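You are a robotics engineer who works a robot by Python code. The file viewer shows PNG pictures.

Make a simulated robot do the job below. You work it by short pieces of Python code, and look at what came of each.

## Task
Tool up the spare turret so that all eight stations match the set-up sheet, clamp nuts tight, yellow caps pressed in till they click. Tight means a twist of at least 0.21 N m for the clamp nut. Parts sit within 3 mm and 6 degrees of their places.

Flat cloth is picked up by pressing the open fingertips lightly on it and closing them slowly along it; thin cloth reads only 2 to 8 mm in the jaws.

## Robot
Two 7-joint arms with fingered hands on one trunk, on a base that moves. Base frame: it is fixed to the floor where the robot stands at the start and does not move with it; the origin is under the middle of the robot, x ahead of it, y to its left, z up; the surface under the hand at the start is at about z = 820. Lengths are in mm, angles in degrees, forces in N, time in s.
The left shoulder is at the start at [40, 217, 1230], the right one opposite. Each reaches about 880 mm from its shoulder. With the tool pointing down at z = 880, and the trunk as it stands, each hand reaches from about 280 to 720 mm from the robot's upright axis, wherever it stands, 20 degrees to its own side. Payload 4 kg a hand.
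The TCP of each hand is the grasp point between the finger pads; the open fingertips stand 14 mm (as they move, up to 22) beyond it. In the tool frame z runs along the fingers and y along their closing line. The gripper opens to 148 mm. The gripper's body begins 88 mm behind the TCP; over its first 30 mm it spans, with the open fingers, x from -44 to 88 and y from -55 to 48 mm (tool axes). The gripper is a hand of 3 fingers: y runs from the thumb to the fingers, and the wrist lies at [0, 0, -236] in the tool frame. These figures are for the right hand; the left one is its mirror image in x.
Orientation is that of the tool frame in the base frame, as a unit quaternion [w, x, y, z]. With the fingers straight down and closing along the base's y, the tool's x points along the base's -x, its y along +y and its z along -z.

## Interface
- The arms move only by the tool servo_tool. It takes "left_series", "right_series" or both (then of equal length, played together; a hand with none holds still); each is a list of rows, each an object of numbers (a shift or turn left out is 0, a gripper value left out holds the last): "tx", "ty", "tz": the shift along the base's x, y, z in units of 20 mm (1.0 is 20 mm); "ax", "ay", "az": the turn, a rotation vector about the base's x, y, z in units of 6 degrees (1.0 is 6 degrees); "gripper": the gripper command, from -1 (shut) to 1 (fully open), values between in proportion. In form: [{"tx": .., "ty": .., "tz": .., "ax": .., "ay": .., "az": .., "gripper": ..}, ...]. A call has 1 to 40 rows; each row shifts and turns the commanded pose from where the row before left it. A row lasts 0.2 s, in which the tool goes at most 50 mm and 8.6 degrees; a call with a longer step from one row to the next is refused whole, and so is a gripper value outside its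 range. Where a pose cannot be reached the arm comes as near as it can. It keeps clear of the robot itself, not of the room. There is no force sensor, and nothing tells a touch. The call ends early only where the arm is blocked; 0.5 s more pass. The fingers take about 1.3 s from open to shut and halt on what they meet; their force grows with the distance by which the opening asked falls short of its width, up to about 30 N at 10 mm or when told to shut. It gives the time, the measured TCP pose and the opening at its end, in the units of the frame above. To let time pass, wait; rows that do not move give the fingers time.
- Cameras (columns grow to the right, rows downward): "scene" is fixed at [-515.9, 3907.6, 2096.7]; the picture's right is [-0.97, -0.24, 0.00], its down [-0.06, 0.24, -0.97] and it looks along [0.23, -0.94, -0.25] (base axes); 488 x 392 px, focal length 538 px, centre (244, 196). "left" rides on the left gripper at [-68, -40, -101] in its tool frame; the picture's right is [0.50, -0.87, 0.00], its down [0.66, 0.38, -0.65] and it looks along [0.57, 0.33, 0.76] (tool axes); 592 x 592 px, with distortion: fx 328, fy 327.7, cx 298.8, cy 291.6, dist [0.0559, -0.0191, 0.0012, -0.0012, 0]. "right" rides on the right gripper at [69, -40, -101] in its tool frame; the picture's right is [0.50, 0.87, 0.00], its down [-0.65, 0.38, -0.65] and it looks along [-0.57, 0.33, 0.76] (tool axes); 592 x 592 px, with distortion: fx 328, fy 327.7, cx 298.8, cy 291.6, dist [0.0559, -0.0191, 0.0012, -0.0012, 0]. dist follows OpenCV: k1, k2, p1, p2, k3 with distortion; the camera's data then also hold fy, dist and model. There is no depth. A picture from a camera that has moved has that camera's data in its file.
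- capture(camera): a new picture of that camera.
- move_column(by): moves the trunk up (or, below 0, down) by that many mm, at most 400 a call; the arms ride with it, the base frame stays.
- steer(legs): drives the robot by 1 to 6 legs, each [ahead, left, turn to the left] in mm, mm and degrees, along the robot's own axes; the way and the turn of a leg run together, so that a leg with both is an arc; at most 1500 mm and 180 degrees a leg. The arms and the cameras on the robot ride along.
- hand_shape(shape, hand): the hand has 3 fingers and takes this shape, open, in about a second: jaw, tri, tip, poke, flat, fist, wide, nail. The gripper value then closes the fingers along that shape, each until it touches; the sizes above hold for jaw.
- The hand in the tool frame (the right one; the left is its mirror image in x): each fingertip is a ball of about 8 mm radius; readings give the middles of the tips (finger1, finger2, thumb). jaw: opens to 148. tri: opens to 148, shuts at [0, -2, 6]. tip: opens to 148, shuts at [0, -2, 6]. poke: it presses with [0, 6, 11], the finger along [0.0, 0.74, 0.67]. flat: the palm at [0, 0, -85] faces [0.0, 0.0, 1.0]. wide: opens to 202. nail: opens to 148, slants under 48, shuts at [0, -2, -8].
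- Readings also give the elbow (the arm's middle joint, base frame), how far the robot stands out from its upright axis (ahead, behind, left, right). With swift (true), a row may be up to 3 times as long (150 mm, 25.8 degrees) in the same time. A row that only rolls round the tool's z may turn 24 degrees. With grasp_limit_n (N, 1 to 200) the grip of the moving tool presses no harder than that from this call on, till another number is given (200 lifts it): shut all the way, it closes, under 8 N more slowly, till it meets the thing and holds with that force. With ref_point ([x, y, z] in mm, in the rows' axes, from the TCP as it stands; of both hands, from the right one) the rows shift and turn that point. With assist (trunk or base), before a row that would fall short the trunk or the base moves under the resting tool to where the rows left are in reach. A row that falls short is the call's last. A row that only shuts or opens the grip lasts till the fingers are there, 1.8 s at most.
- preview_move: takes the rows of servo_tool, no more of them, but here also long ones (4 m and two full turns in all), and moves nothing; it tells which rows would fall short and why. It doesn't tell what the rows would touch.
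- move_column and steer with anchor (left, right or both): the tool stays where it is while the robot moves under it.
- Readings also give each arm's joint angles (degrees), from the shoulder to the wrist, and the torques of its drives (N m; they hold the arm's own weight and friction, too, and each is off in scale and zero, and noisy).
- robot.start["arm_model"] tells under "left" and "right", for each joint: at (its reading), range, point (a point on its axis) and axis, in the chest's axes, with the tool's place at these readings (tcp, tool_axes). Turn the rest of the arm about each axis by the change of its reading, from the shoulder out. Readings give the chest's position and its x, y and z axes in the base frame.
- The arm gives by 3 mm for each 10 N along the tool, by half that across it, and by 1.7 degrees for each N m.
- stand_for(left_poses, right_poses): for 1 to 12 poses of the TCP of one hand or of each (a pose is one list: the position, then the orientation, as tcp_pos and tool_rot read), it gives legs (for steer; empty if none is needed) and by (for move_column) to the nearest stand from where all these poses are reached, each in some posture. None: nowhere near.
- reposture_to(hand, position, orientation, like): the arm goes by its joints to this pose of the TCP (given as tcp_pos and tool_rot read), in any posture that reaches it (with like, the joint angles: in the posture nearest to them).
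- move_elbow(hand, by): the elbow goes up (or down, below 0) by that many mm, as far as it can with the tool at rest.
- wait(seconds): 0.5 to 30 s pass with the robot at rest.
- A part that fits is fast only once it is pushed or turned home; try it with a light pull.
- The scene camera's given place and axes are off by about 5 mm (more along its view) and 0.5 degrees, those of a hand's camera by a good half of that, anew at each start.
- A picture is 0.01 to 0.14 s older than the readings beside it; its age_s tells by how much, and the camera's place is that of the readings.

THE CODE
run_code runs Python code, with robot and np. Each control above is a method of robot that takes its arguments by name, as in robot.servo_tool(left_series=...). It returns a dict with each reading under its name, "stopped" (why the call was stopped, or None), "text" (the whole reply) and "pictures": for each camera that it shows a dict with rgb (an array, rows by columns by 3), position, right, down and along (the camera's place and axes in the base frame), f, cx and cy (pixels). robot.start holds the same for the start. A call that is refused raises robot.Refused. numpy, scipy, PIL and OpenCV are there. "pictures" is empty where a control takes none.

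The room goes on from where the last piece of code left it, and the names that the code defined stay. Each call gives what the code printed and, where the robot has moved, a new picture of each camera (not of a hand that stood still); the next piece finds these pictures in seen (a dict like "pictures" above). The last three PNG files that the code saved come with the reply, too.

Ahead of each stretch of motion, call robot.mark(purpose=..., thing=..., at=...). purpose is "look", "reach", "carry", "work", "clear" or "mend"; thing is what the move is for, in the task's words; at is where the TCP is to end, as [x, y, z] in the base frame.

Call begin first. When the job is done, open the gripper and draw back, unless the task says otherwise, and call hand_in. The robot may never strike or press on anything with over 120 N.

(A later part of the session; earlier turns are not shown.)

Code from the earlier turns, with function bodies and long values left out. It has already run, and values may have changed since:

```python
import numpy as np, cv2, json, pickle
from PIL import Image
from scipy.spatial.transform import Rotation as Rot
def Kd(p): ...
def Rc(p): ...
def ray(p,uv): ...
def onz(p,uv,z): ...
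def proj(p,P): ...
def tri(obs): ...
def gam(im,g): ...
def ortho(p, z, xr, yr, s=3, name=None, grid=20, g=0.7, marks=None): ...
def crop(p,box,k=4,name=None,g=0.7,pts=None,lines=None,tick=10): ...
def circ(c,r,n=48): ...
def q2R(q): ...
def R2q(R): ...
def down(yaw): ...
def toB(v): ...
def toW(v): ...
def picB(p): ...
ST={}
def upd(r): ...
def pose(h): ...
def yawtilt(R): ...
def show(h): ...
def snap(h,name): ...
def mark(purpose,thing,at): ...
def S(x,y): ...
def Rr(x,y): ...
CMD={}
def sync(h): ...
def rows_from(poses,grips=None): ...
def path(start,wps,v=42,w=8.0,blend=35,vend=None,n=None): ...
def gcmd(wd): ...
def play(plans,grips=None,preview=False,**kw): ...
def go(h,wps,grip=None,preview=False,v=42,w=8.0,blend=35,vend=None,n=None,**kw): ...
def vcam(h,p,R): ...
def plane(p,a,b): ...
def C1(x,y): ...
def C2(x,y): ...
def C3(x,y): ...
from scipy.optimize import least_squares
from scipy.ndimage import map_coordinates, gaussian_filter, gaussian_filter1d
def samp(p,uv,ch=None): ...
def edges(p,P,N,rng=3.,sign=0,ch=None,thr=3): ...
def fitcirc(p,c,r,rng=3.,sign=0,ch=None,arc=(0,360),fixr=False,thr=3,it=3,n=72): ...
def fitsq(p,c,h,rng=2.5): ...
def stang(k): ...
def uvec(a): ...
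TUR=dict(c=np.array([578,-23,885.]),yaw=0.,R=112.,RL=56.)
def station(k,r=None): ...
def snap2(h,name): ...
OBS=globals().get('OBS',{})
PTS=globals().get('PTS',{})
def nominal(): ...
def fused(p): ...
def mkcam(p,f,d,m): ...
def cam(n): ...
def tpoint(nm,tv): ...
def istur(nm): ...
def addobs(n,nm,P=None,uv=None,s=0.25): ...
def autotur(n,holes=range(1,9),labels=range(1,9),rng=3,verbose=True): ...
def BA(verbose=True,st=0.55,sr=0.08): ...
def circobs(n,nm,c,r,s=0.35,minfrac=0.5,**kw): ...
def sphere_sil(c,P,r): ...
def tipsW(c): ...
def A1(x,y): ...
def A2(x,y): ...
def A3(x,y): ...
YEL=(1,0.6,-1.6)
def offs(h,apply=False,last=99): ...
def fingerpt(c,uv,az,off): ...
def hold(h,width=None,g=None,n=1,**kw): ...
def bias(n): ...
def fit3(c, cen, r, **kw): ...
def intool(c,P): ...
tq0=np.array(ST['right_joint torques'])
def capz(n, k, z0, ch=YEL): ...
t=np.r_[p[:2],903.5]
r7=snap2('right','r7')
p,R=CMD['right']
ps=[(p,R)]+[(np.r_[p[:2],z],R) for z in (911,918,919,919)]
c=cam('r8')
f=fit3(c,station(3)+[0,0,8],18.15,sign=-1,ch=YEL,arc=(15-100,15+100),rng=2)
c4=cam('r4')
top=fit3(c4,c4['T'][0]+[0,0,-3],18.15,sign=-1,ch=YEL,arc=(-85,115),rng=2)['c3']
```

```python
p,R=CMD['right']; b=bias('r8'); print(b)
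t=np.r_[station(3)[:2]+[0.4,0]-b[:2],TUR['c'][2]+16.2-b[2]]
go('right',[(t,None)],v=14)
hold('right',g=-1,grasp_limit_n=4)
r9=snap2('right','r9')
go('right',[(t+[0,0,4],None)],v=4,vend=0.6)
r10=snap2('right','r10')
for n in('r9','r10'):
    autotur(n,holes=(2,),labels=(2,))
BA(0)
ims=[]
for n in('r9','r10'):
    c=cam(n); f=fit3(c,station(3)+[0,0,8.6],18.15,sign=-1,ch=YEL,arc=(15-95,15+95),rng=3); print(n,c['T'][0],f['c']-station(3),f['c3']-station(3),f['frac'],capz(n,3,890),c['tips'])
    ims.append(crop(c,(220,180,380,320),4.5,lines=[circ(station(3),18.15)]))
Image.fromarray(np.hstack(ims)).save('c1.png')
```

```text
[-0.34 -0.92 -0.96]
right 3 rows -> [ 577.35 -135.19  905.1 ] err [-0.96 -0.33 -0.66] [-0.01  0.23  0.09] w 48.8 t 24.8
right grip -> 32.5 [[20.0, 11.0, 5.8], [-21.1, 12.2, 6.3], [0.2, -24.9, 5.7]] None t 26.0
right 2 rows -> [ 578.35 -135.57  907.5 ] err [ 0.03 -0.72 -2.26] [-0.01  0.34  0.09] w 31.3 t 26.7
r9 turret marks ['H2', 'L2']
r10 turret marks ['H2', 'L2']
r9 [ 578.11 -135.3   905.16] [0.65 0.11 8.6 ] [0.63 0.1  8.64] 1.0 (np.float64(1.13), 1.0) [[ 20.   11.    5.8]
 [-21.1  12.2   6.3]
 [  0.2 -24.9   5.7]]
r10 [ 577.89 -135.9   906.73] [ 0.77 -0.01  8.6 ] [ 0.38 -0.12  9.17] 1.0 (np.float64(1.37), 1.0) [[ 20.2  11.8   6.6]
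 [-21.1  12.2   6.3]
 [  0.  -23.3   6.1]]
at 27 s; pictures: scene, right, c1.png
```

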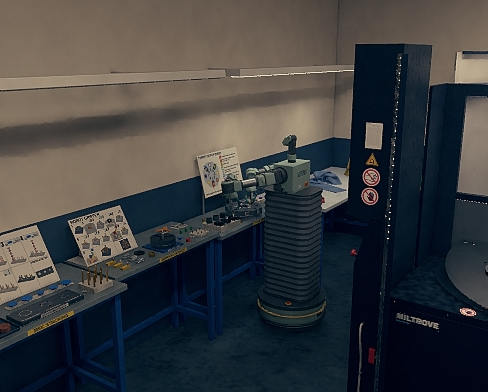

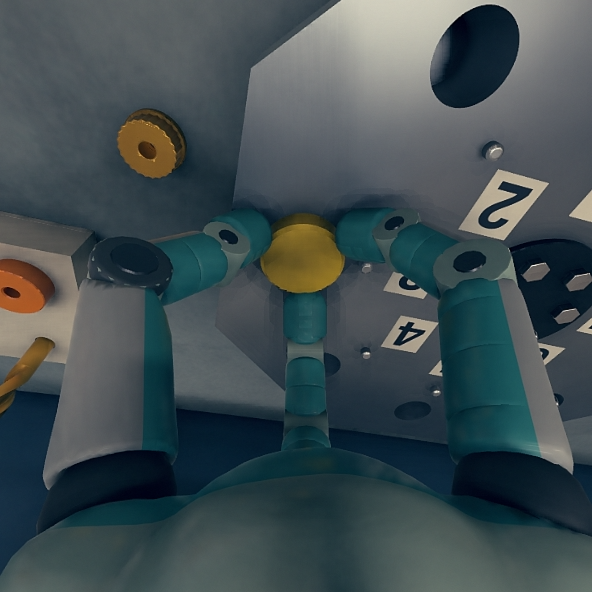

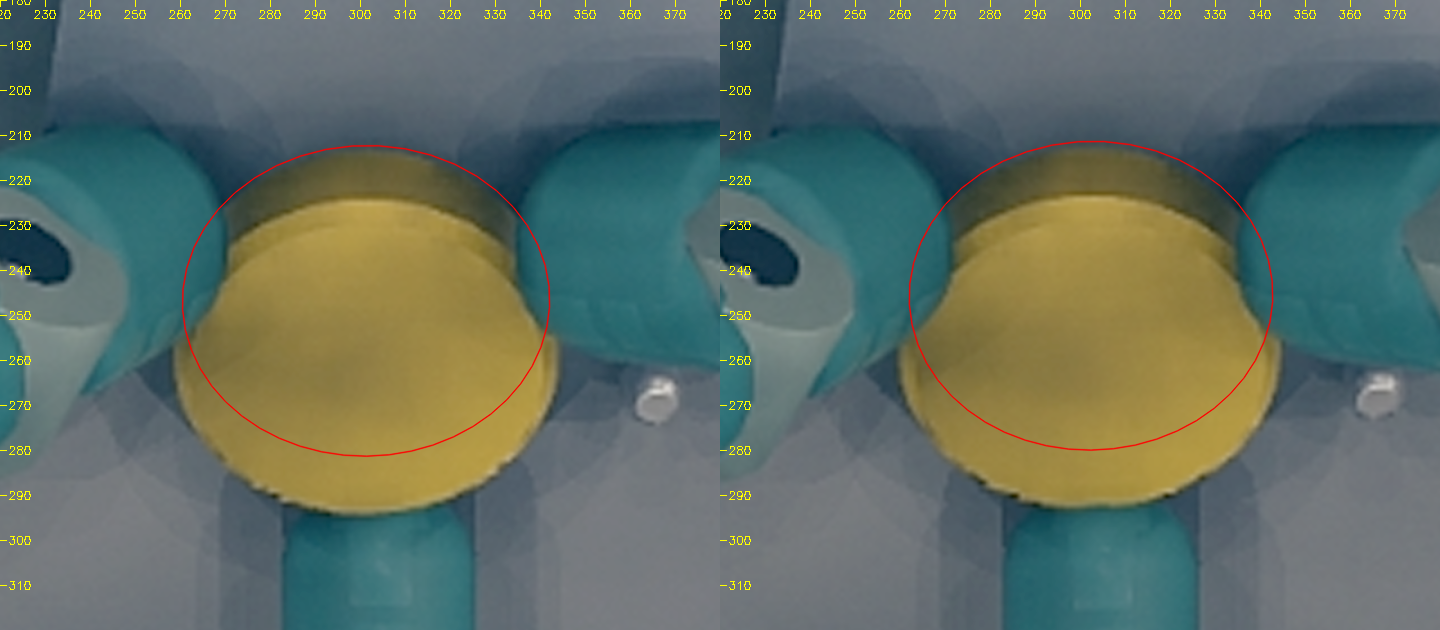

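```python
p,R=CMD['right']
mark('clear','yellow cap at station 3',p+[0,0,30])
hold('right',52,grasp_limit_n=200)
b=np.array([0.1,0,-0.6])
t=np.r_[PTS['capB'][:2],PTS['capB'][2]+2.8]-b
mark('reach','yellow cap for station 8',t)
go('right',[(np.r_[p[:2],940],None),(np.r_[t[:2],930],down(10)),(t,None)],v=38,blend=25)
hold('right',29)
r11=snap2('right','r11')
c=cam('r11'); f=fit3(c,c['T'][0]+[0,0,-3],18.15,sign=-1,ch=YEL,arc=(40-100,40+100),rng=3); print(f,intool(c,f['c3']))
```

```text
right grip -> 51.0 [[30.3, 17.0, 6.3], [-28.9, 18.0, 5.1], [0.1, -34.4, 5.9]] None t 27.9
right 9 rows -> [ 446.14 -238.39  844.6 ] err [-0.78  1.63  0.64] [-0.22 -0.06  0.13] w 50.9 t 30.9
right grip -> 32.8 [[19.4, 12.2, 5.4], [-19.7, 11.7, 6.5], [-0.1, -22.7, 6.2]] None t 32.1
{'c': array([ 446.05, -238.16,  840.99]), 'r': 18.13282001635233, 'rms': 0.09743146272158475, 'frac': 1.0, 'c3': array([ 446.11, -238.1 ,  840.88])} [0.03 1.   3.1 ]
at 32 s; pictures: scene, right
```

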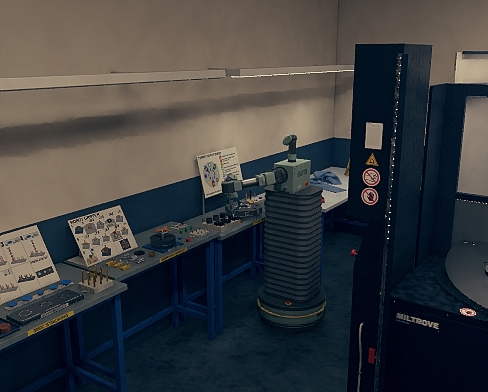

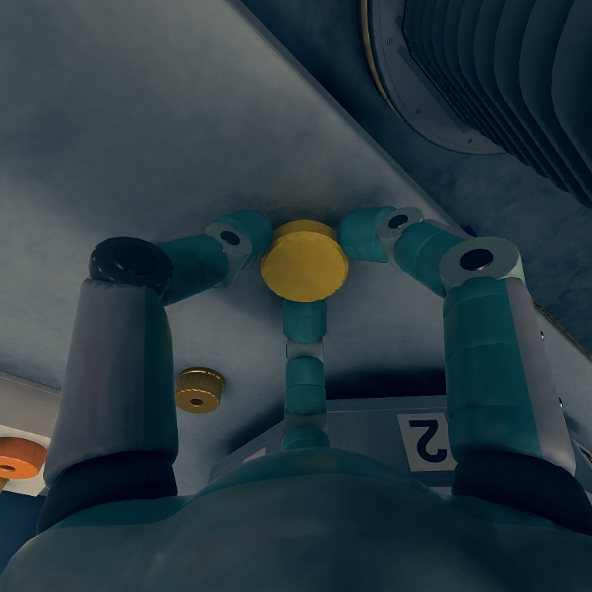

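```python
p=CMD['right'][0]; t=station(8)+[0,0,58]
mark('carry','yellow cap to station 8',t)
wps=[(p+[0,0,95],None),(t+[0,0,8],down(75)),(t,None)]
go('right',wps,v=40,blend=30)
r12=snap2('right','r12'); autotur('r12'); BA(1)
def inhand(n,r,dz,ch,sign=-1,half=100,rng=3,**kw):
    c=cam(n); d=c['T'][0]-c['position']; az=np.degrees(np.arctan2(d[1],d[0]))
    f=fit3(c,c['T'][0]+[0,0,dz],r,sign=sign,ch=ch,arc=(az-half,az+half),rng=rng,**kw)
    print(n,'fit r',round(f['r'],2),'frac',round(f['frac'],2),'rms',round(f['rms'],2),'c',f['c'],'c3',f['c3'],'tool',intool(c,f['c3']),'T',c['T'][0],'bias',bias(n) if c.get('cmd') is not None else None)
    return f
f=inhand('r12',18.15,-3,YEL); print(station(8)); show('right')
```

```text
right 13 rows -> [498.85  55.36 947.8 ] err [ 0.7  -0.27  1.01] [0.   0.   0.03] w 32.4 t 36.1
r12 turret marks ['H1', 'H7', 'H8', 'L7', 'L8']
mount L [ 2.5   0.06  4.15 -0.09 -0.12 -0.25] +- [0.58 0.65 1.37 0.1  0.08 0.09]
mount R [ 0.7  -2.27 -6.33 -0.21  0.14  0.05] +- [0.45 0.42 1.32 0.06 0.08 0.08]
turret [577.85 -23.92 888.9    0.05 112.12  56.08   0.19] +- [0.34 0.36 1.36 0.08 0.15 0.09 0.12]
  a_l 22 rms 0.92 del [-0.05  0.12 -0.34  0.02 -0.03  0.08] [('rkL_br', 2.3)]
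  r8 2 rms 4.47 del [-0.22 -0.5   0.42  0.    0.01 -0.04] [('L2', 1.9)]
r12 fit r 17.98 frac 1.0 rms 0.14 c [496.83  56.75 943.63] c3 [496.59  57.51 942.58] tool [-1.39  1.84  4.05] T [498.01  55.69 946.63] bias [-0.13  0.06 -0.16]
[498.49  55.28 888.9 ]
right pos [498.85  55.36 947.8 ] yaw,tilt (75.0, array([0., 0.])) w 32.4 J [88.4, 2.4, -96.7, 102.8, -124.5, 100.9, 84.7] stop None t 36.1
at 36 s; pictures: scene, right
```

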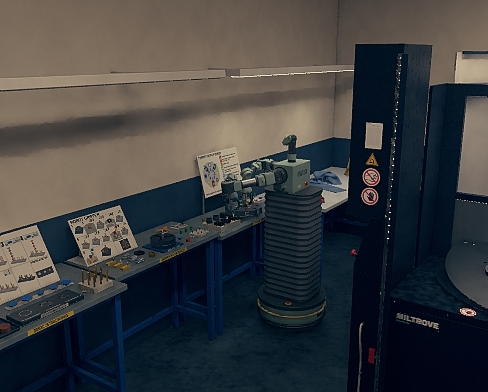

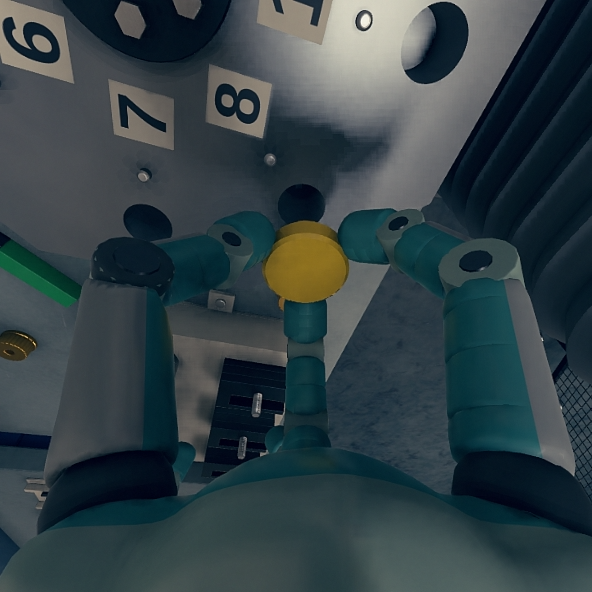

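```python
del OBS[('r8','L2')]; BA(0)
for n in ('r11','r12'):
    for ch in (YEL,None,(1,0,0)):
        f=inhand(n,18.15,-3.2,ch,half=95,rng=2.5)
ims=[crop(cam(n),(240,180,370,320),5.5,lines=[circ(cam(n)['T'][0]+cam(n)['T'][1].apply([-0.7,1.4,3.2]),18.15)]) for n in('r11','r12')]
Image.fromarray(np.hstack(ims)).save('c1.png'); print(station(8))
```

```text
r11 fit r 18.14 frac 1.0 rms 0.1 c [ 446.69 -238.13  840.82] c3 [ 446.74 -238.09  840.73] tool [-0.57  0.92  3.29] T [ 446.34 -239.08  844.02] bias [-0.57  0.94  0.07]
r11 fit r 18.22 frac 0.96 rms 0.13 c [ 446.66 -238.21  840.82] c3 [ 446.42 -238.42  841.24] tool [-0.19  0.65  2.78] T [ 446.34 -239.08  844.02] bias [-0.57  0.94  0.07]
r11 fit r 18.21 frac 0.96 rms 0.12 c [ 446.66 -238.2   840.82] c3 [ 446.47 -238.38  841.17] tool [-0.25  0.69  2.85] T [ 446.34 -239.08  844.02] bias [-0.57  0.94  0.07]
r12 fit r 17.95 frac 1.0 rms 0.13 c [496.72  56.93 943.5 ] c3 [496.44  57.84 942.24] tool [-1.65  2.08  4.45] T [498.03  55.7  946.7 ] bias [-0.12  0.08 -0.09]
r12 fit r 16.91 frac 0.86 rms 0.14 c [496.49  58.02 943.5 ] c3 [494.67  63.95 935.42] tool [-7.11  5.37 11.27] T [498.03  55.7  946.7 ] bias [-0.12  0.08 -0.09]
r12 fit r 16.97 frac 0.9 rms 0.16 c [496.5   57.98 943.5 ] c3 [494.77  63.61 935.83] tool [-6.8   5.19 10.87] T [498.03  55.7  946.7 ] bias [-0.12  0.08 -0.09]
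[498.47  55.25 889.  ]
at 36 s; pictures: c1.png
```

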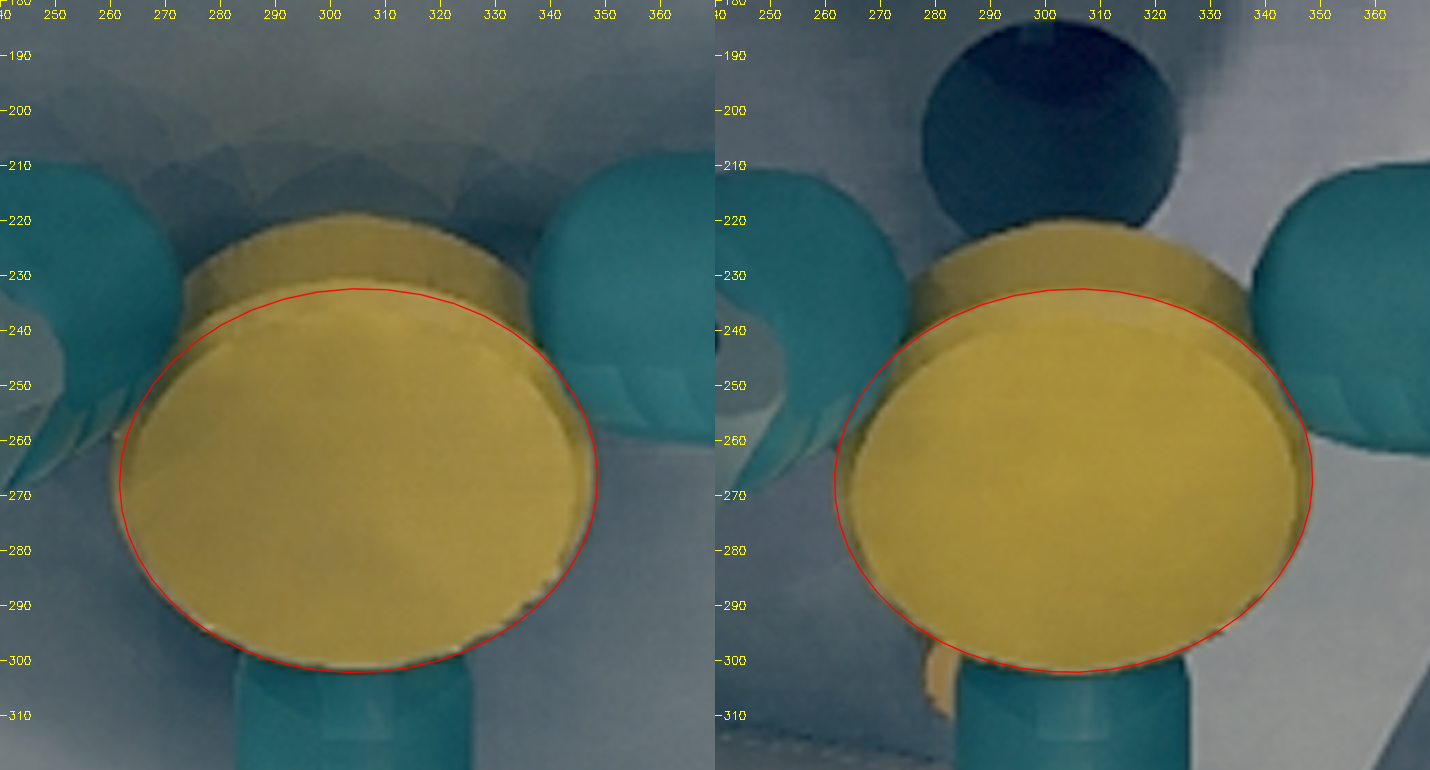

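```python
p,R=CMD['right']; d=np.array([1.6,-1.5,0]); t=np.r_[p[:2],906.2]+d
mark('carry','yellow cap into station 8',t)
go('right',[(p+d+[0,0,-24],None),(t,None)],v=14,blend=0)
r13=snap2('right','r13'); autotur('r13'); BA(0); f=inhand('r13',18.15,-3.2,YEL,half=95,rng=2.5)
ok=abs(f['c'][2]-902.8)<1.2 and np.linalg.norm(f['c'][:2]-station(8)[:2])<1.3
print(ok)
if ok:
    p,R=CMD['right']
    mark('work','yellow cap at station 8: press till it clicks',[p[0],p[1],904])
    hold('right',44)
    ps=[(p,R)]+[(np.r_[p[:2]+(station(8)[:2]-p[:2])*min(1,i/2),z],R) for i,z in enumerate((915,922,922,922))]
    play({'right':ps},grips={'right':[None,None,gcmd(30),-1,None]})
    r14=snap2('right','r14'); autotur('r14'); BA(0); print('gap before',capz('r14',8,891),ST['right_gripper_width'])
```

```text
right 5 rows -> [498.89  54.09 906.4 ] err [-0.86 -0.04  0.2 ] [-0.08 -0.08  0.03] w 32.5 t 37.5
r13 turret marks ['H1', 'L7', 'L8']
r13 fit r 17.87 frac 1.0 rms 0.13 c [497.64  56.14 902.68] c3 [497.26  57.39 900.97] tool [-2.33  2.3   4.91] T [498.87  54.55 905.88] bias [-0.88  0.42 -0.32]
False
at 37 s; pictures: scene, right
```

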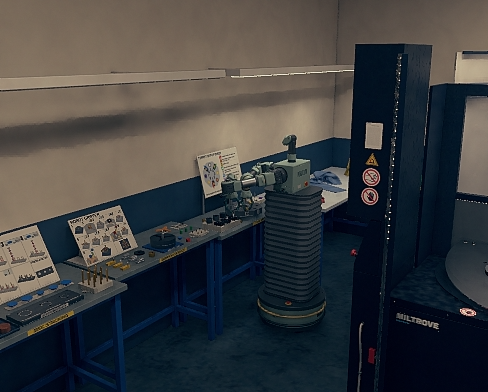

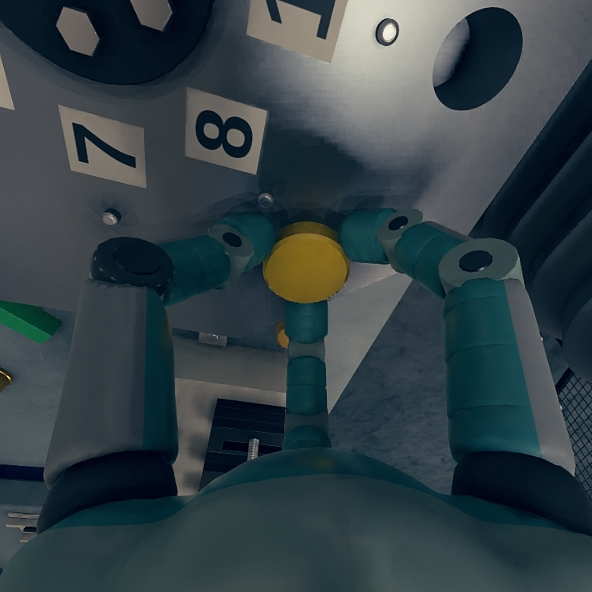

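```python
p,R=CMD['right']; b=bias('r13'); cxy=station(8)[:2]-b[:2]
mark('work','yellow cap at station 8: press till it clicks',[cxy[0],cxy[1],904])
hold('right',44)
ps=[(p,R)]+[(np.r_[p[:2]+(cxy-p[:2])*min(1,i/2),z],R) for i,z in enumerate((915,922,922,922))]
play({'right':ps},grips={'right':[None,None,gcmd(30),-1,None]})
r14=snap2('right','r14'); autotur('r14'); BA(0); print('gap before',capz('r14',8,891),ST['right_gripper_width'])
tq0=np.array(ST['right_joint torques'])
t=np.r_[cxy,903.5]
go('right',[(t,None)],v=6,vend=0.6)
r15=snap2('right','r15'); r15['cmd']=None; autotur('r15'); BA(0)
c=cam('r15'); print('T',c['T'][0],'gap',capz('r15',8,890),np.array(ST['right_joint torques'])-tq0)
Image.fromarray(np.hstack([crop(cam(n),(230,170,380,300),4.8,lines=[circ(station(8),18.15)]) for n in('r14','r15')])).save('c1.png')
```

```text
right grip -> 44.1 [[26.1, 14.9, 6.4], [-25.2, 14.5, 6.0], [0.3, -30.0, 5.1]] None t 38.8
right 4 rows -> [497.92  53.53 922.  ] err [-1.48 -1.14 -0.  ] [0.   0.   0.03] w 0.0 t 41.4
r14 turret marks ['H1', 'H7', 'L7', 'L8']
gap before (np.float64(2.94), 1.0) 0.0
right 5 rows -> [499.73  55.57 917.1 ] err [ 0.33  0.9  13.6 ] [ 0.34 -0.31  0.03] w 0.0 t 42.6
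r15 turret marks ['H1', 'H7', 'L7', 'L8']
T [499.12  55.52 916.03] gap (np.float64(1.04), 1.0) [-8.88  0.32 -7.53 -1.35 -0.27 -0.54 -0.05]
at 43 s; pictures: scene, right, c1.png
```

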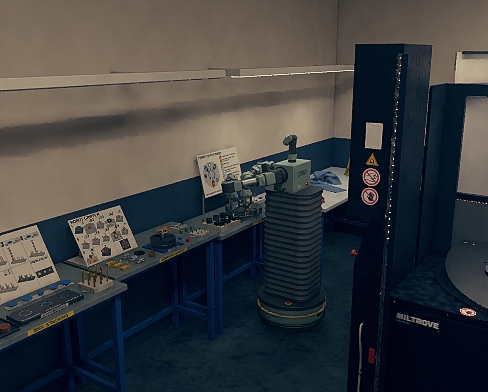

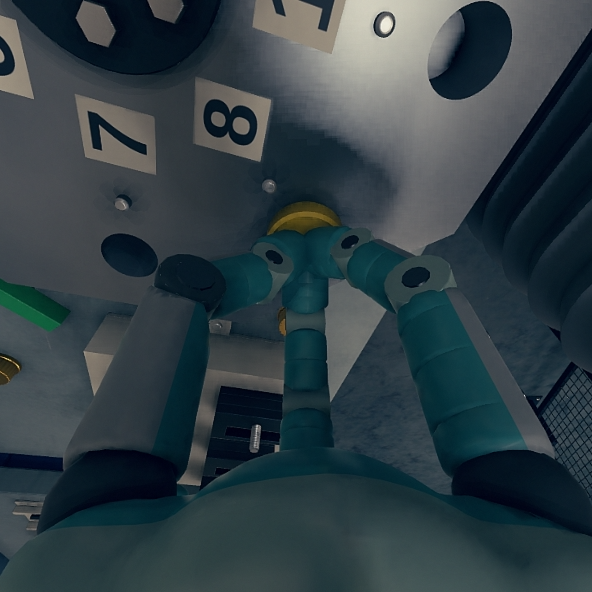

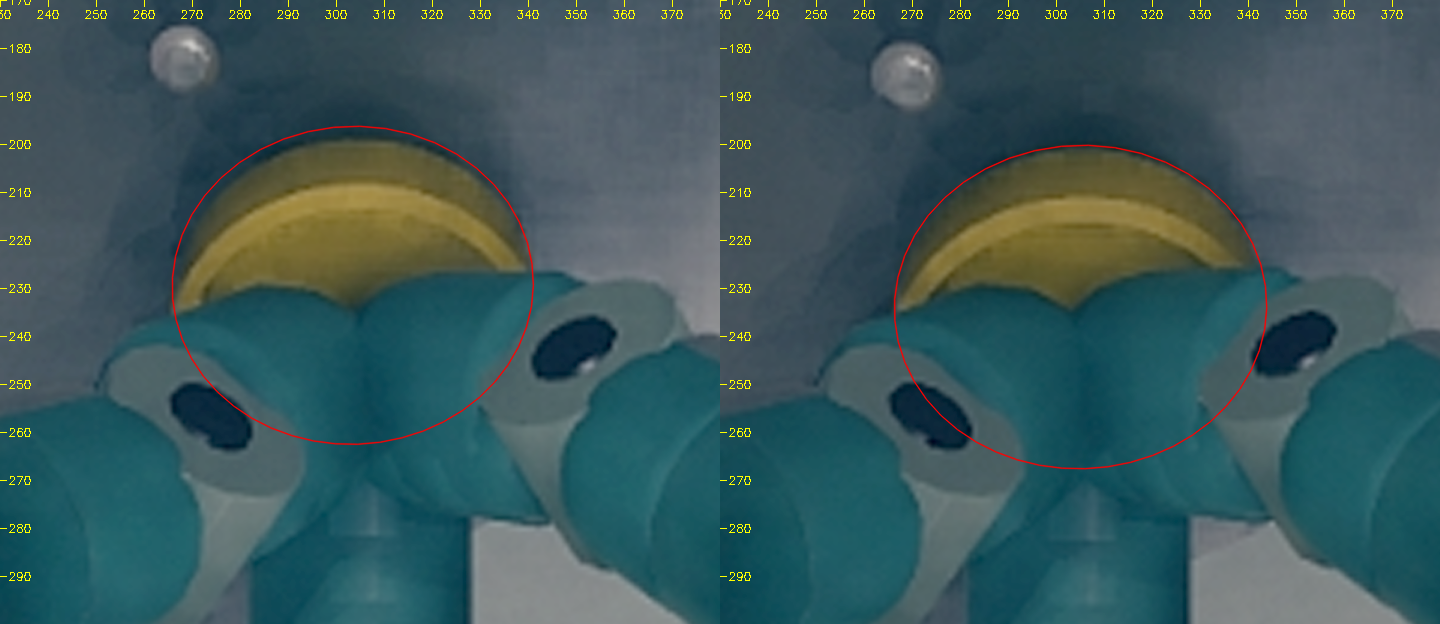

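```python
p,R=CMD['right']
mark('work','yellow cap at station 8: light pull to check',[p[0],p[1],909])
zg=TUR['c'][2]+16.6
ps=[(p,R)]+[(np.r_[p[:2],z],R) for z in (911,919,920,920)]
play({'right':ps},grips={'right':[None,None,None,gcmd(50),None]})
go('right',[(np.r_[p[:2],zg],None)],v=14)
hold('right',g=-1,grasp_limit_n=4)
r16=snap2('right','r16')
go('right',[(np.r_[p[:2],zg+4],None)],v=4,vend=0.6)
r17=snap2('right','r17'); r17['cmd']=None
for n in('r16','r17'): autotur(n)
BA(0)
ims=[]
for n in('r16','r17'):
    c=cam(n); f=fit3(c,station(8)+[0,0,8.6],18.15,sign=-1,ch=YEL,arc=(105-95,105+95),rng=3); print(n,c['T'][0],f['c']-station(8),f['c3']-station(8),f['frac'],capz(n,8,890))
    ims.append(crop(c,(220,180,380,320),4.5,lines=[circ(station(8),18.15)]))
Image.fromarray(np.hstack(ims)).save('c1.png')
```

```text
right 4 rows -> [499.98  54.6  919.4 ] err [ 0.58 -0.08 -0.6 ] [-0.08  0.08  0.03] w 49.4 t 44.0
right 3 rows -> [499.97  56.08 905.3 ] err [ 0.57  1.41 -0.26] [-0.08  0.08  0.03] w 49.4 t 44.9
right grip -> 33.4 [[20.6, 11.8, 6.7], [-20.5, 12.5, 5.8], [-0.2, -23.1, 4.5]] None t 46.3
right 2 rows -> [499.7   55.66 909.2 ] err [ 0.3   0.99 -0.36] [ 0.01 -0.16  0.03] w 32.0 t 47.3
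r16 turret marks ['H1', 'L7', 'L8']
r17 turret marks ['H1', 'L7', 'L8']
r16 [499.18  55.01 905.06] [-0.11  0.58  8.6 ] [-0.21  0.9   8.14] 1.0 (np.float64(1.01), 1.0)
r17 [499.36  55.56 909.67] [-0.09  0.44  8.6 ] [-0.21  0.82  8.02] 0.7916666666666666 (np.float64(1.0), 1.0)
at 47 s; pictures: scene, right, c1.png
```

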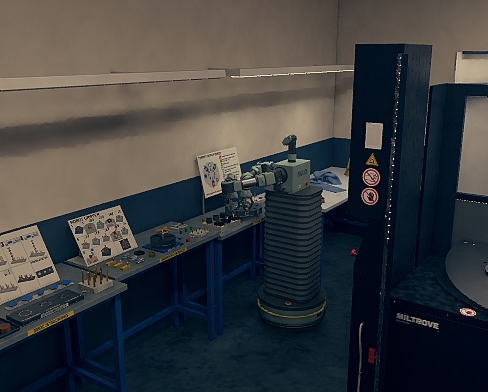

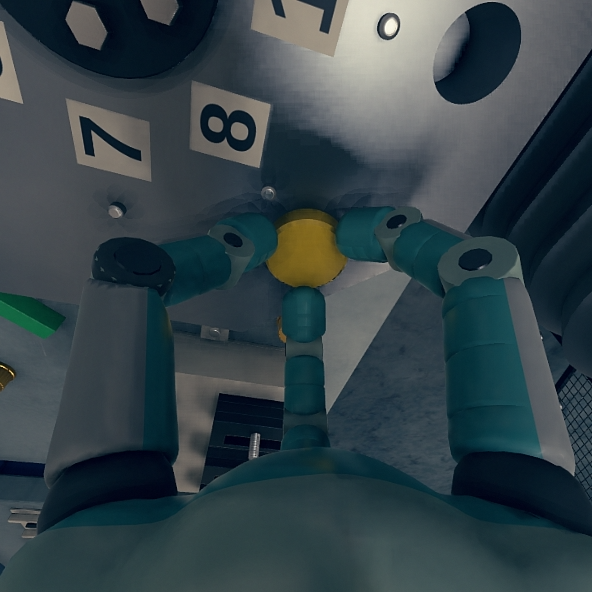

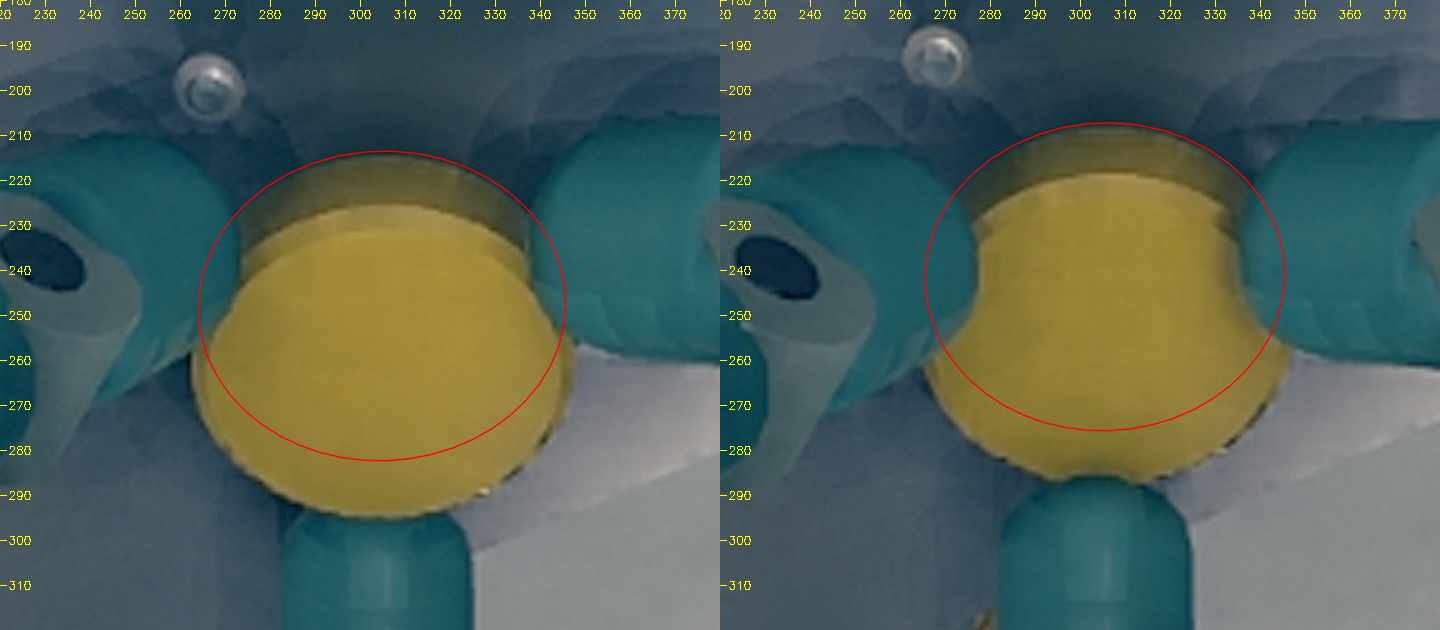

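```python
lib6 = r'''
def fitmodel(views,x0,sig,rngs=(3,1.5,1.0),step=2.0,thr=2.5,verbose=False):
    """views: list of (cam, fn); fn(x)-> list of (P0,P1,sign,ch) segments (or polylines given as short segments). Image-space edge fit."""
    x=np.array(x0,float); x0=x.copy(); sig=np.array(sig,float)
    for rg in rngs:
        data=[]
        for c,fn in views:
            S=fn(x); idx=[];tt=[]
            for i,s in enumerate(S):
                m=max(1,int(np.linalg.norm(np.array(s[1])-s[0])/step))
                for t in (np.arange(m)+.5)/m: idx.append(i);tt.append(t)
            idx=np.array(idx);tt=np.array(tt)[:,None]
            A=np.array([s[0] for s in S],float)[idx];Bb=np.array([s[1] for s in S],float)[idx]
            P=A+(Bb-A)*tt; u=proj(c,P); d=proj(c,P+(Bb-A)*1e-3)-u; d/=np.linalg.norm(d,axis=1)[:,None]+1e-12
            nr=np.c_[-d[:,1],d[:,0]]; pxmm=c['f']/((P-c['position'])@c['along'])
            tg=np.full(len(P),np.nan); ims={}
            msk=c.get('mask')
            for j in range(len(P)):
                if not(3<u[j,0]<588 and 3<u[j,1]<588): continue
                if msk is not None and msk[int(u[j,1]),int(u[j,0])]: continue
                s=S[idx[j]]; ch=s[3] if len(s)>3 else None; sg=s[2] if len(s)>2 else 0
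                if ch not in ims: ims[ch]=c['rgb'].astype(float)@(np.ones(3)/3 if ch is None else np.array(ch,float))
                R_=max(rg*pxmm[j],1.8); t=np.arange(-R_-1.5,R_+1.5,0.25)
                v=0
                for e in(-1,0,1):
                    q=u[j]+t[:,None]*nr[j]+e*d[j]; v=v+map_coordinates(ims[ch],[q[:,1],q[:,0]],order=1,mode='nearest')/3
                g=gaussian_filter1d(v,2.4,order=1,mode='nearest')*4; g=np.abs(g) if sg==0 else g*sg
                g[np.abs(t)>R_]=0
                k=int(np.argmax(g*(1-0.35*np.abs(t)/R_)))
                while 0<k<len(t)-1 and max(g[k-1],g[k+1])>g[k]: k+=1 if g[k+1]>g[k-1] else -1
                if g[k]<thr or g[k-1]==0 or g[k+1]==0: continue
                tg[j]=t[k]+0.25*0.5*(g[k-1]-g[k+1])/(g[k-1]-2*g[k]+g[k+1]-1e-12)
            ok=~np.isnan(tg)
            data.append((c,fn,idx[ok],tt[ok],nr[ok],(u[ok]*nr[ok]).sum(1)+tg[ok],len(P)))
        def res(x):
            out=[]
            for c,fn,idx,tt,nr,b,_ in data:
                S=fn(x);A=np.array([s[0] for s in S],float)[idx];Bb=np.array([s[1] for s in S],float)[idx]
                out.append(((proj(c,A+(Bb-A)*tt)*nr).sum(1)-b))
            return np.concatenate(out)
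        def full(x):
            r=res(x)/0.5; return np.r_[np.sign(r)*np.sqrt(np.log1p(r*r)),(x-x0)/sig]
        s=least_squares(full,x,x_scale=np.minimum(sig,1.0)); x=s.x
    r=res(x); sd=np.sqrt(np.diag(np.linalg.inv(s.jac.T@s.jac)))
    info=dict(n=len(r),tot=sum(d[-1] for d in data),inl=round(float((np.abs(r)<0.8).mean()),2),rms=round(float(np.sqrt(np.mean(r[np.abs(r)<1.5]**2))),2),sd=sd)
    return x,info
def fmask(c,grow=3):
    hsv=cv2.cvtColor(cv2.GaussianBlur(c['rgb'],(3,3),0),cv2.COLOR_RGB2HSV).astype(int)
    m=((hsv[...,0]>=78)&(hsv[...,0]<=97)&(hsv[...,1]>120)&(hsv[...,2]>35)).astype(np.uint8)
    m=cv2.morphologyEx(m,cv2.MORPH_OPEN,np.ones((5,5),np.uint8))
    m=cv2.dilate(m,np.ones((2*grow+1,2*grow+1),np.uint8))
    q=dict(c);q['mask']=m>0;return q
def frame(x):
    # x,y,z, azimuth of local x, tilt about local x, tilt about local y
    R=Rot.from_euler('z',x[3],degrees=True)*Rot.from_rotvec(np.radians([x[4],x[5],0])); M=R.as_matrix(); o=np.array(x[:3],float)
    return lambda P: o+np.array(P,float)@M.T
def poly(P,closed=False,trim=1.0):
    P=[np.array(p,float) for p in P]; out=[]
    for a,b in zip(P,P[1:]+(P[:1] if closed else [])):
        d=(b-a)/np.linalg.norm(b-a); out.append((a+d*trim,b-d*trim))
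    return out
# square block: origin = centre of the top face, local x = outward (slot mouth), local y = stud side
BK=globals().get('BK',dict(L=65.2,W=42.6,H=23.3,s0=-20.5,ya=-16.3,yb=-0.3,D=12,sx=2.8,sy=7,sh=20.5))
def blockedges(x,c,k=None,stud=True,bottom=True):
    k=k or BK; T=frame(x); l,w,H=k['L']/2,k['W']/2,k['H']
    E=poly([(l,k['yb'],0),(l,w,0),(-l,w,0),(-l,-w,0),(l,-w,0),(l,k['ya'],0),(k['s0'],k['ya'],0),(k['s0'],k['yb'],0)],True)
    o=T([0,0,0]);M=np.array([T(e)-o for e in np.eye(3)]); cl=M@(c['position']-o)
    if bottom:
        if cl[1]>w+8: E+=poly([(l,w,0),(l,w,-H),(-l,w,-H),(-l,w,0)])
        if cl[1]<-w-8: E+=poly([(l,-w,0),(l,-w,-H),(-l,-w,-H),(-l,-w,0)])
        if cl[0]<-l-8: E+=poly([(-l,w,0),(-l,w,-H),(-l,-w,-H),(-l,-w,0)])
        if cl[0]>l+8: E+=poly([(l,w,0),(l,w,-H),(l,-w,-H),(l,-w,0)])
    return [(T(a),T(b)) for a,b in E]
def segl(S): return [[s[0],s[1]] for s in S]
'''
open('lib6.py','w').write(lib6); exec(lib6)
for n in('l1','l2','a_l','start_left'): pass
keys=['L','W','H','s0','ya','yb']
def mk(c,dy=0):
    def fn(x):
        k=dict(BK,**dict(zip(keys,x[6:])))
        return blockedges(x[:6],c,k)
    return c,fn
V=[mk(cam(n)) for n in('l1','l2','a_l')]
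x,info=fitmodel(V,[490.5,254,885.2,180,0,0]+[BK[k] for k in keys],[3,3,3,3,.01,.01]+[3]*6)
print(x,info); BK.update(dict(zip(keys,x[6:]))); B1=x[:6].copy()
addobs('l2','stud1',uv=(190+612/6,100+869/6),s=0.4); addobs('l2','b1_tbl',uv=(190+829/6,100+245/6),s=0.5);addobs('l2','b1_tfl',uv=(190+149/6,100+639/6),s=0.5);addobs('l2','b1_tfr',uv=(190+434/6,100+996/6),s=0.5);addobs('l2','rkL_fr',uv=(190+482/6,100+1040/6),s=0.5)
BA(0);print(PTS['stud1'],bias('l2'))
c=cam('l2')
crop(c,(190,100,400,300),6,'c2.png',g=0.5,lines=segl(blockedges(B1,c))+[circ(PTS['stud1'],2.7)])
ortho(cam('r1'),835,(420,640),(-560,-420),s=5,name='o1.png',grid=10)
```

```text
[490.63 253.97 884.94 179.91   0.    -0.    65.83  44.04  23.27 -20.75 -15.59   1.18] {'n': 693, 'tot': 729, 'inl': 0.87, 'rms': 0.43, 'sd': array([0.04, 0.03, 0.06, 0.05, 0.01, 0.01, 0.08, 0.06, 0.17, 0.1 , 0.05, 0.05])}
[487.65 246.96 905.22] [-0.3   0.32 -0.06]
at 47 s; pictures: c2.png, o1.png
```

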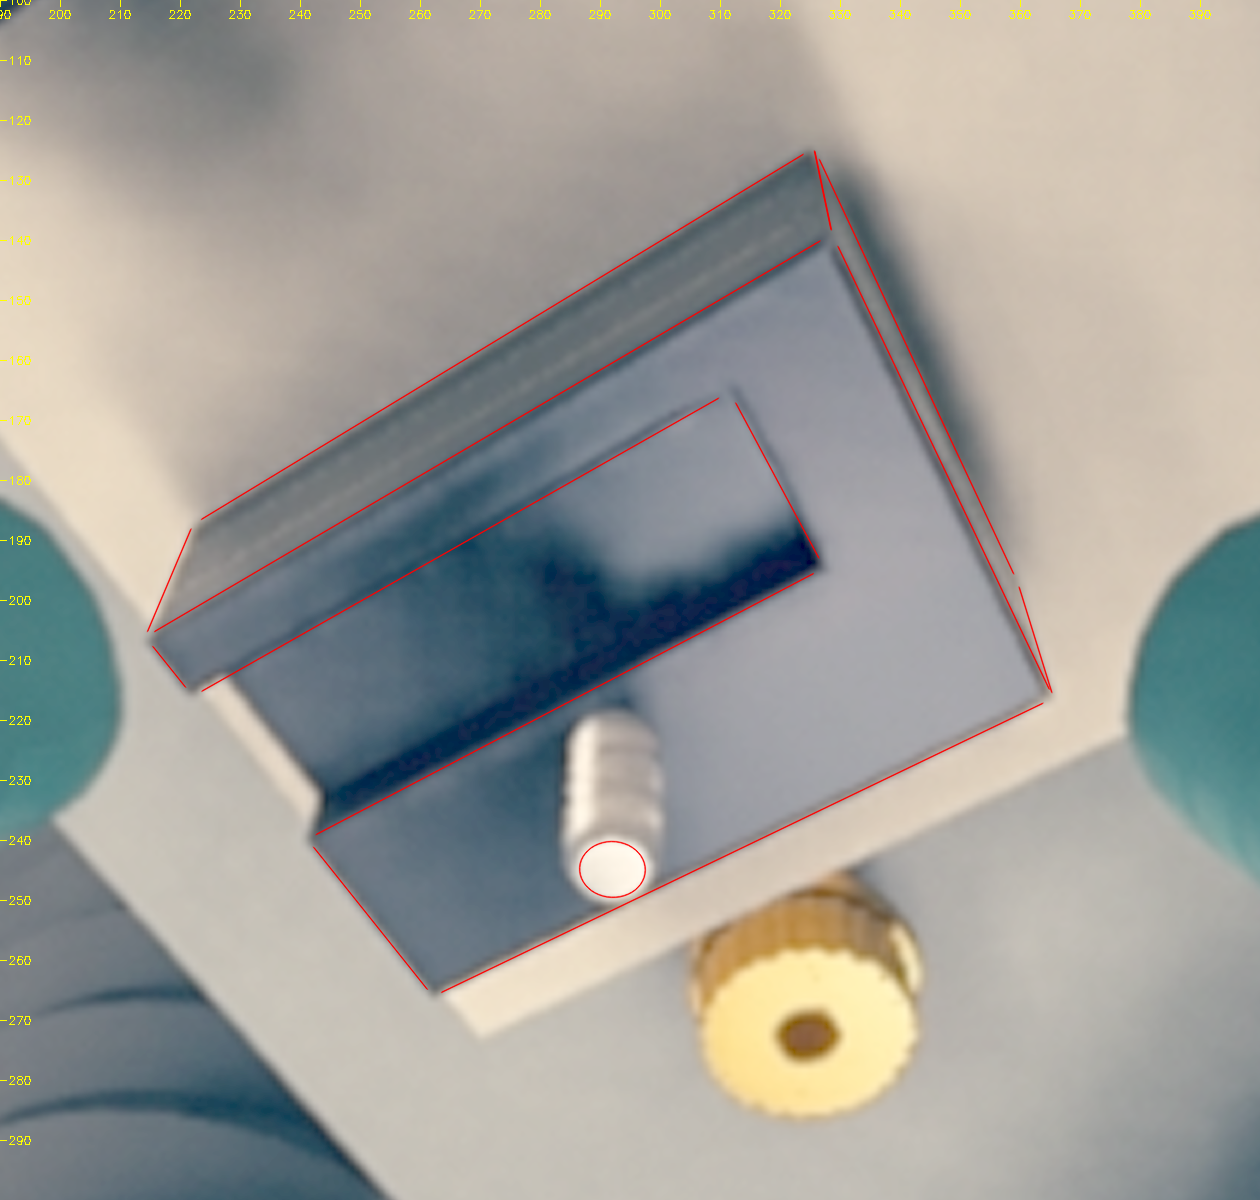

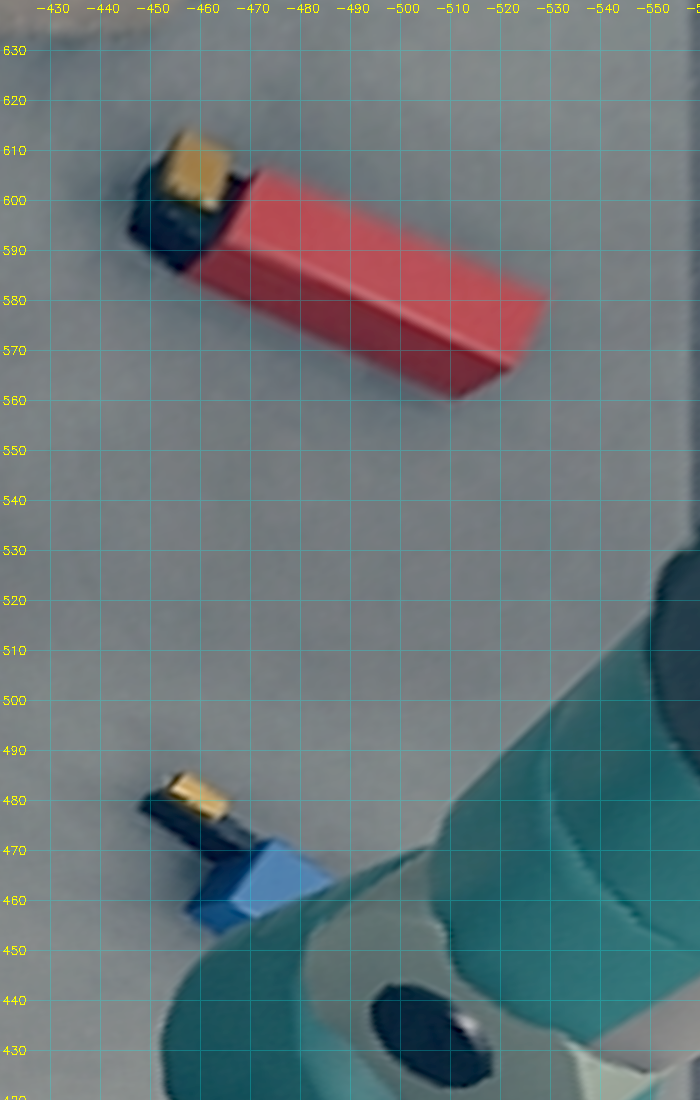

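```python
p,R=CMD['right']
mark('clear','yellow cap at station 8',p+[0,0,40])
hold('right',50,grasp_limit_n=200)
tR=np.array([584,-501,905.])
mark('reach','square block for station 1 (left hand); red tool (right hand)',[496.3,254,881])
a=path(CMD['right'],[(np.r_[p[:2],965],None),(np.r_[tR[:2]+[-10,50],960],down(66)),(tR,None)],v=45,blend=35)
tL=np.array([496.3,254,881.])-bias('l2')
b=path(CMD['left'],[(np.r_[tL[:2],925],None),(tL,None)],v=16,blend=10)
b=[b[0]]*(len(a)-len(b))+b
play({'right':a,'left':b},grips={'right':[None]*4+[gcmd(62)]*(len(a)-4),'left':[gcmd(62)]*len(b)})
l3=snap2('left','l3'); r18=snap2('right','r18')
c=cam('l3'); crop(c,(130,130,460,400),4,'c1.png',g=0.5,lines=segl(blockedges(B1,c)))
```

```text
right grip -> 49.0 [[27.5, 16.2, 7.2], [-28.4, 16.4, 6.0], [-0.6, -33.8, 5.5]] None t 48.6
right 16 rows -> [ 584.91 -499.79  904.4 ] err [ 0.91  1.21 -0.6 ] [-0.01 -0.16  0.05] w 61.6 t 53.2
left 16 rows -> [498.02 253.84 882.5 ] err [1.42 0.16 1.44] [ 0.   -0.   -0.11] w 62.4 t 53.2
at 53 s; pictures: scene, right, left, c1.png
```

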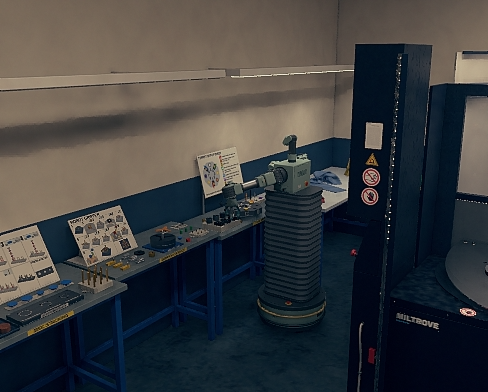

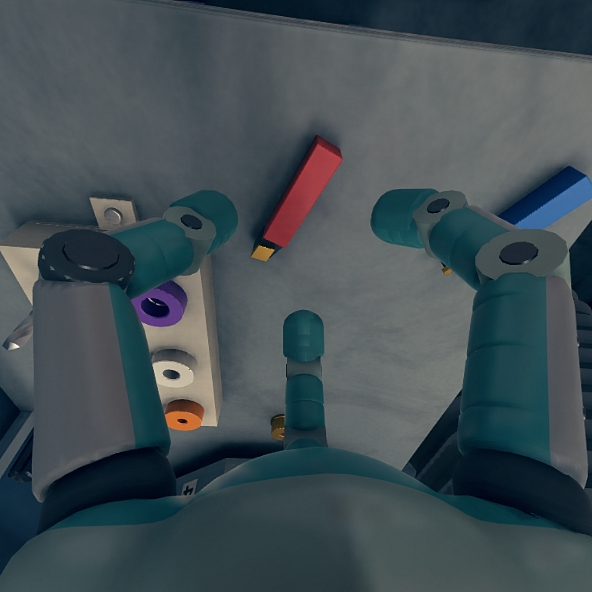

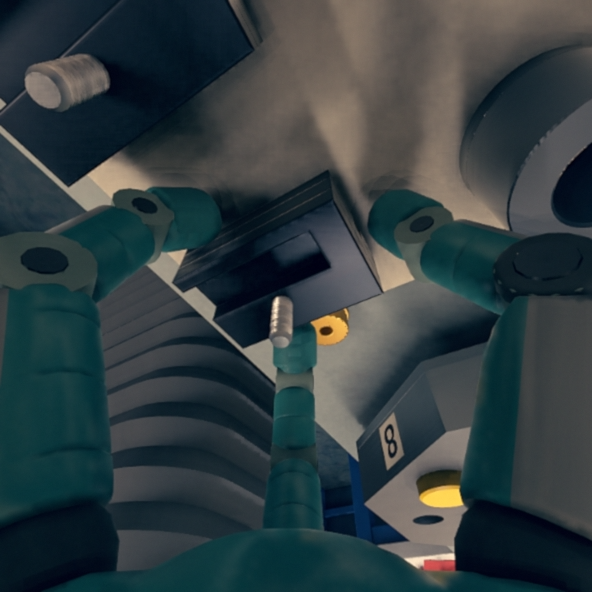

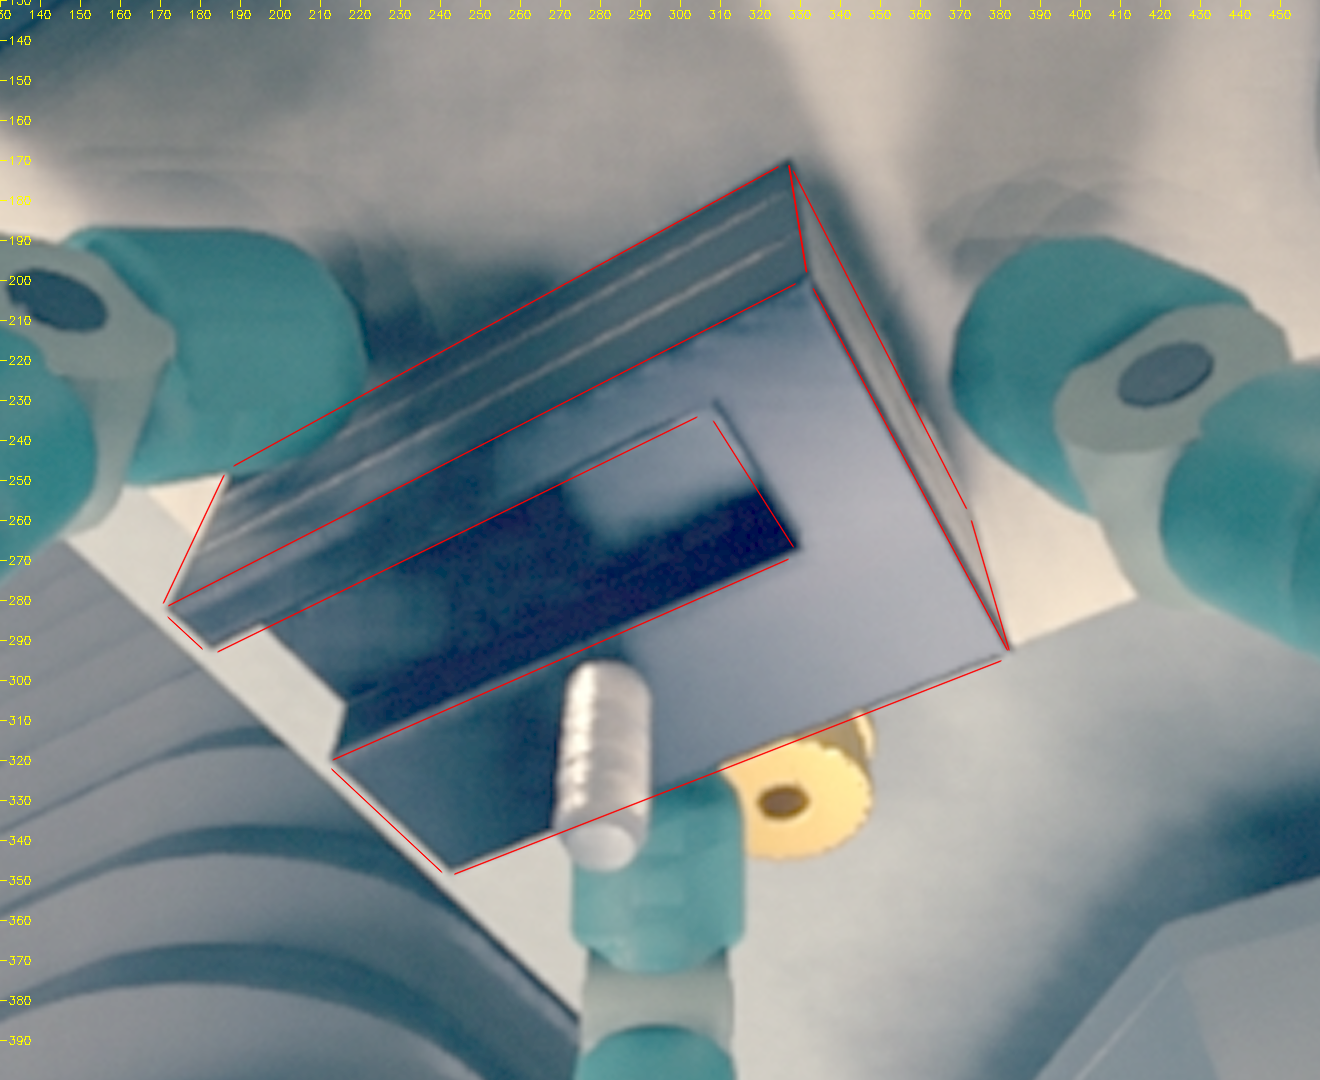

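```python
def fitblock(n,x0,sig=(3,3,3,3,2,2),rngs=(3,1.5,1.0),**kw):
    c=fmask(cam(n))
    x,info=fitmodel([(c,lambda x:blockedges(x,c,**kw))],x0,sig,rngs=rngs)
    print(n,'block',x,info); return x
xb=fitblock('l3',B1)
hold('left',g=-1,grasp_limit_n=25)
l4=snap2('left','l4'); xb=fitblock('l4',B1)
p,R=CMD['left']
mark('carry','square block to station 1',p+[0,0,50])
go('left',[(p+[0,0,52],None)],v=14,vend=0.6)
l5=snap2('left','l5'); xb5=fitblock('l5',xb+[0,0,52,0,0,0])
c=cam('l5'); print(c['T'][0],c['tips']); crop(c,(130,90,460,400),4,'c1.png',g=0.5,lines=segl(blockedges(xb5,c)))
```

```text
l3 block [490.45 253.23 883.3  179.07   0.71  -0.44] {'n': 208, 'tot': 243, 'inl': 0.71, 'rms': 0.6, 'sd': array([0.05, 0.08, 0.12, 0.08, 0.15, 0.13])}
left grip -> 46.7 [[-27.2, 11.7, 4.6], [25.7, 12.6, 5.0], [0.1, -29.6, 4.7]] None t 54.4
l4 block [490.   253.44 884.57 180.12  -0.1    0.03] {'n': 181, 'tot': 243, 'inl': 0.67, 'rms': 0.59, 'sd': array([0.05, 0.08, 0.14, 0.08, 0.16, 0.16])}
left 5 rows -> [497.9  253.58 931.3 ] err [ 1.3  -0.1  -1.76] [-0.07 -0.09 -0.11] w 45.4 t 56.0
l5 block [487.53 253.58 936.08 178.97   0.7    0.04] {'n': 102, 'tot': 243, 'inl': 0.63, 'rms': 0.66, 'sd': array([0.11, 0.09, 0.17, 0.13, 0.17, 0.24])}
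[497.51 253.25 932.5 ] [[-27.1  13.7   5.2]
 [ 25.7  14.5   5.1]
 [ -0.4 -25.3   3.6]]
at 56 s; pictures: scene, left, c1.png
```

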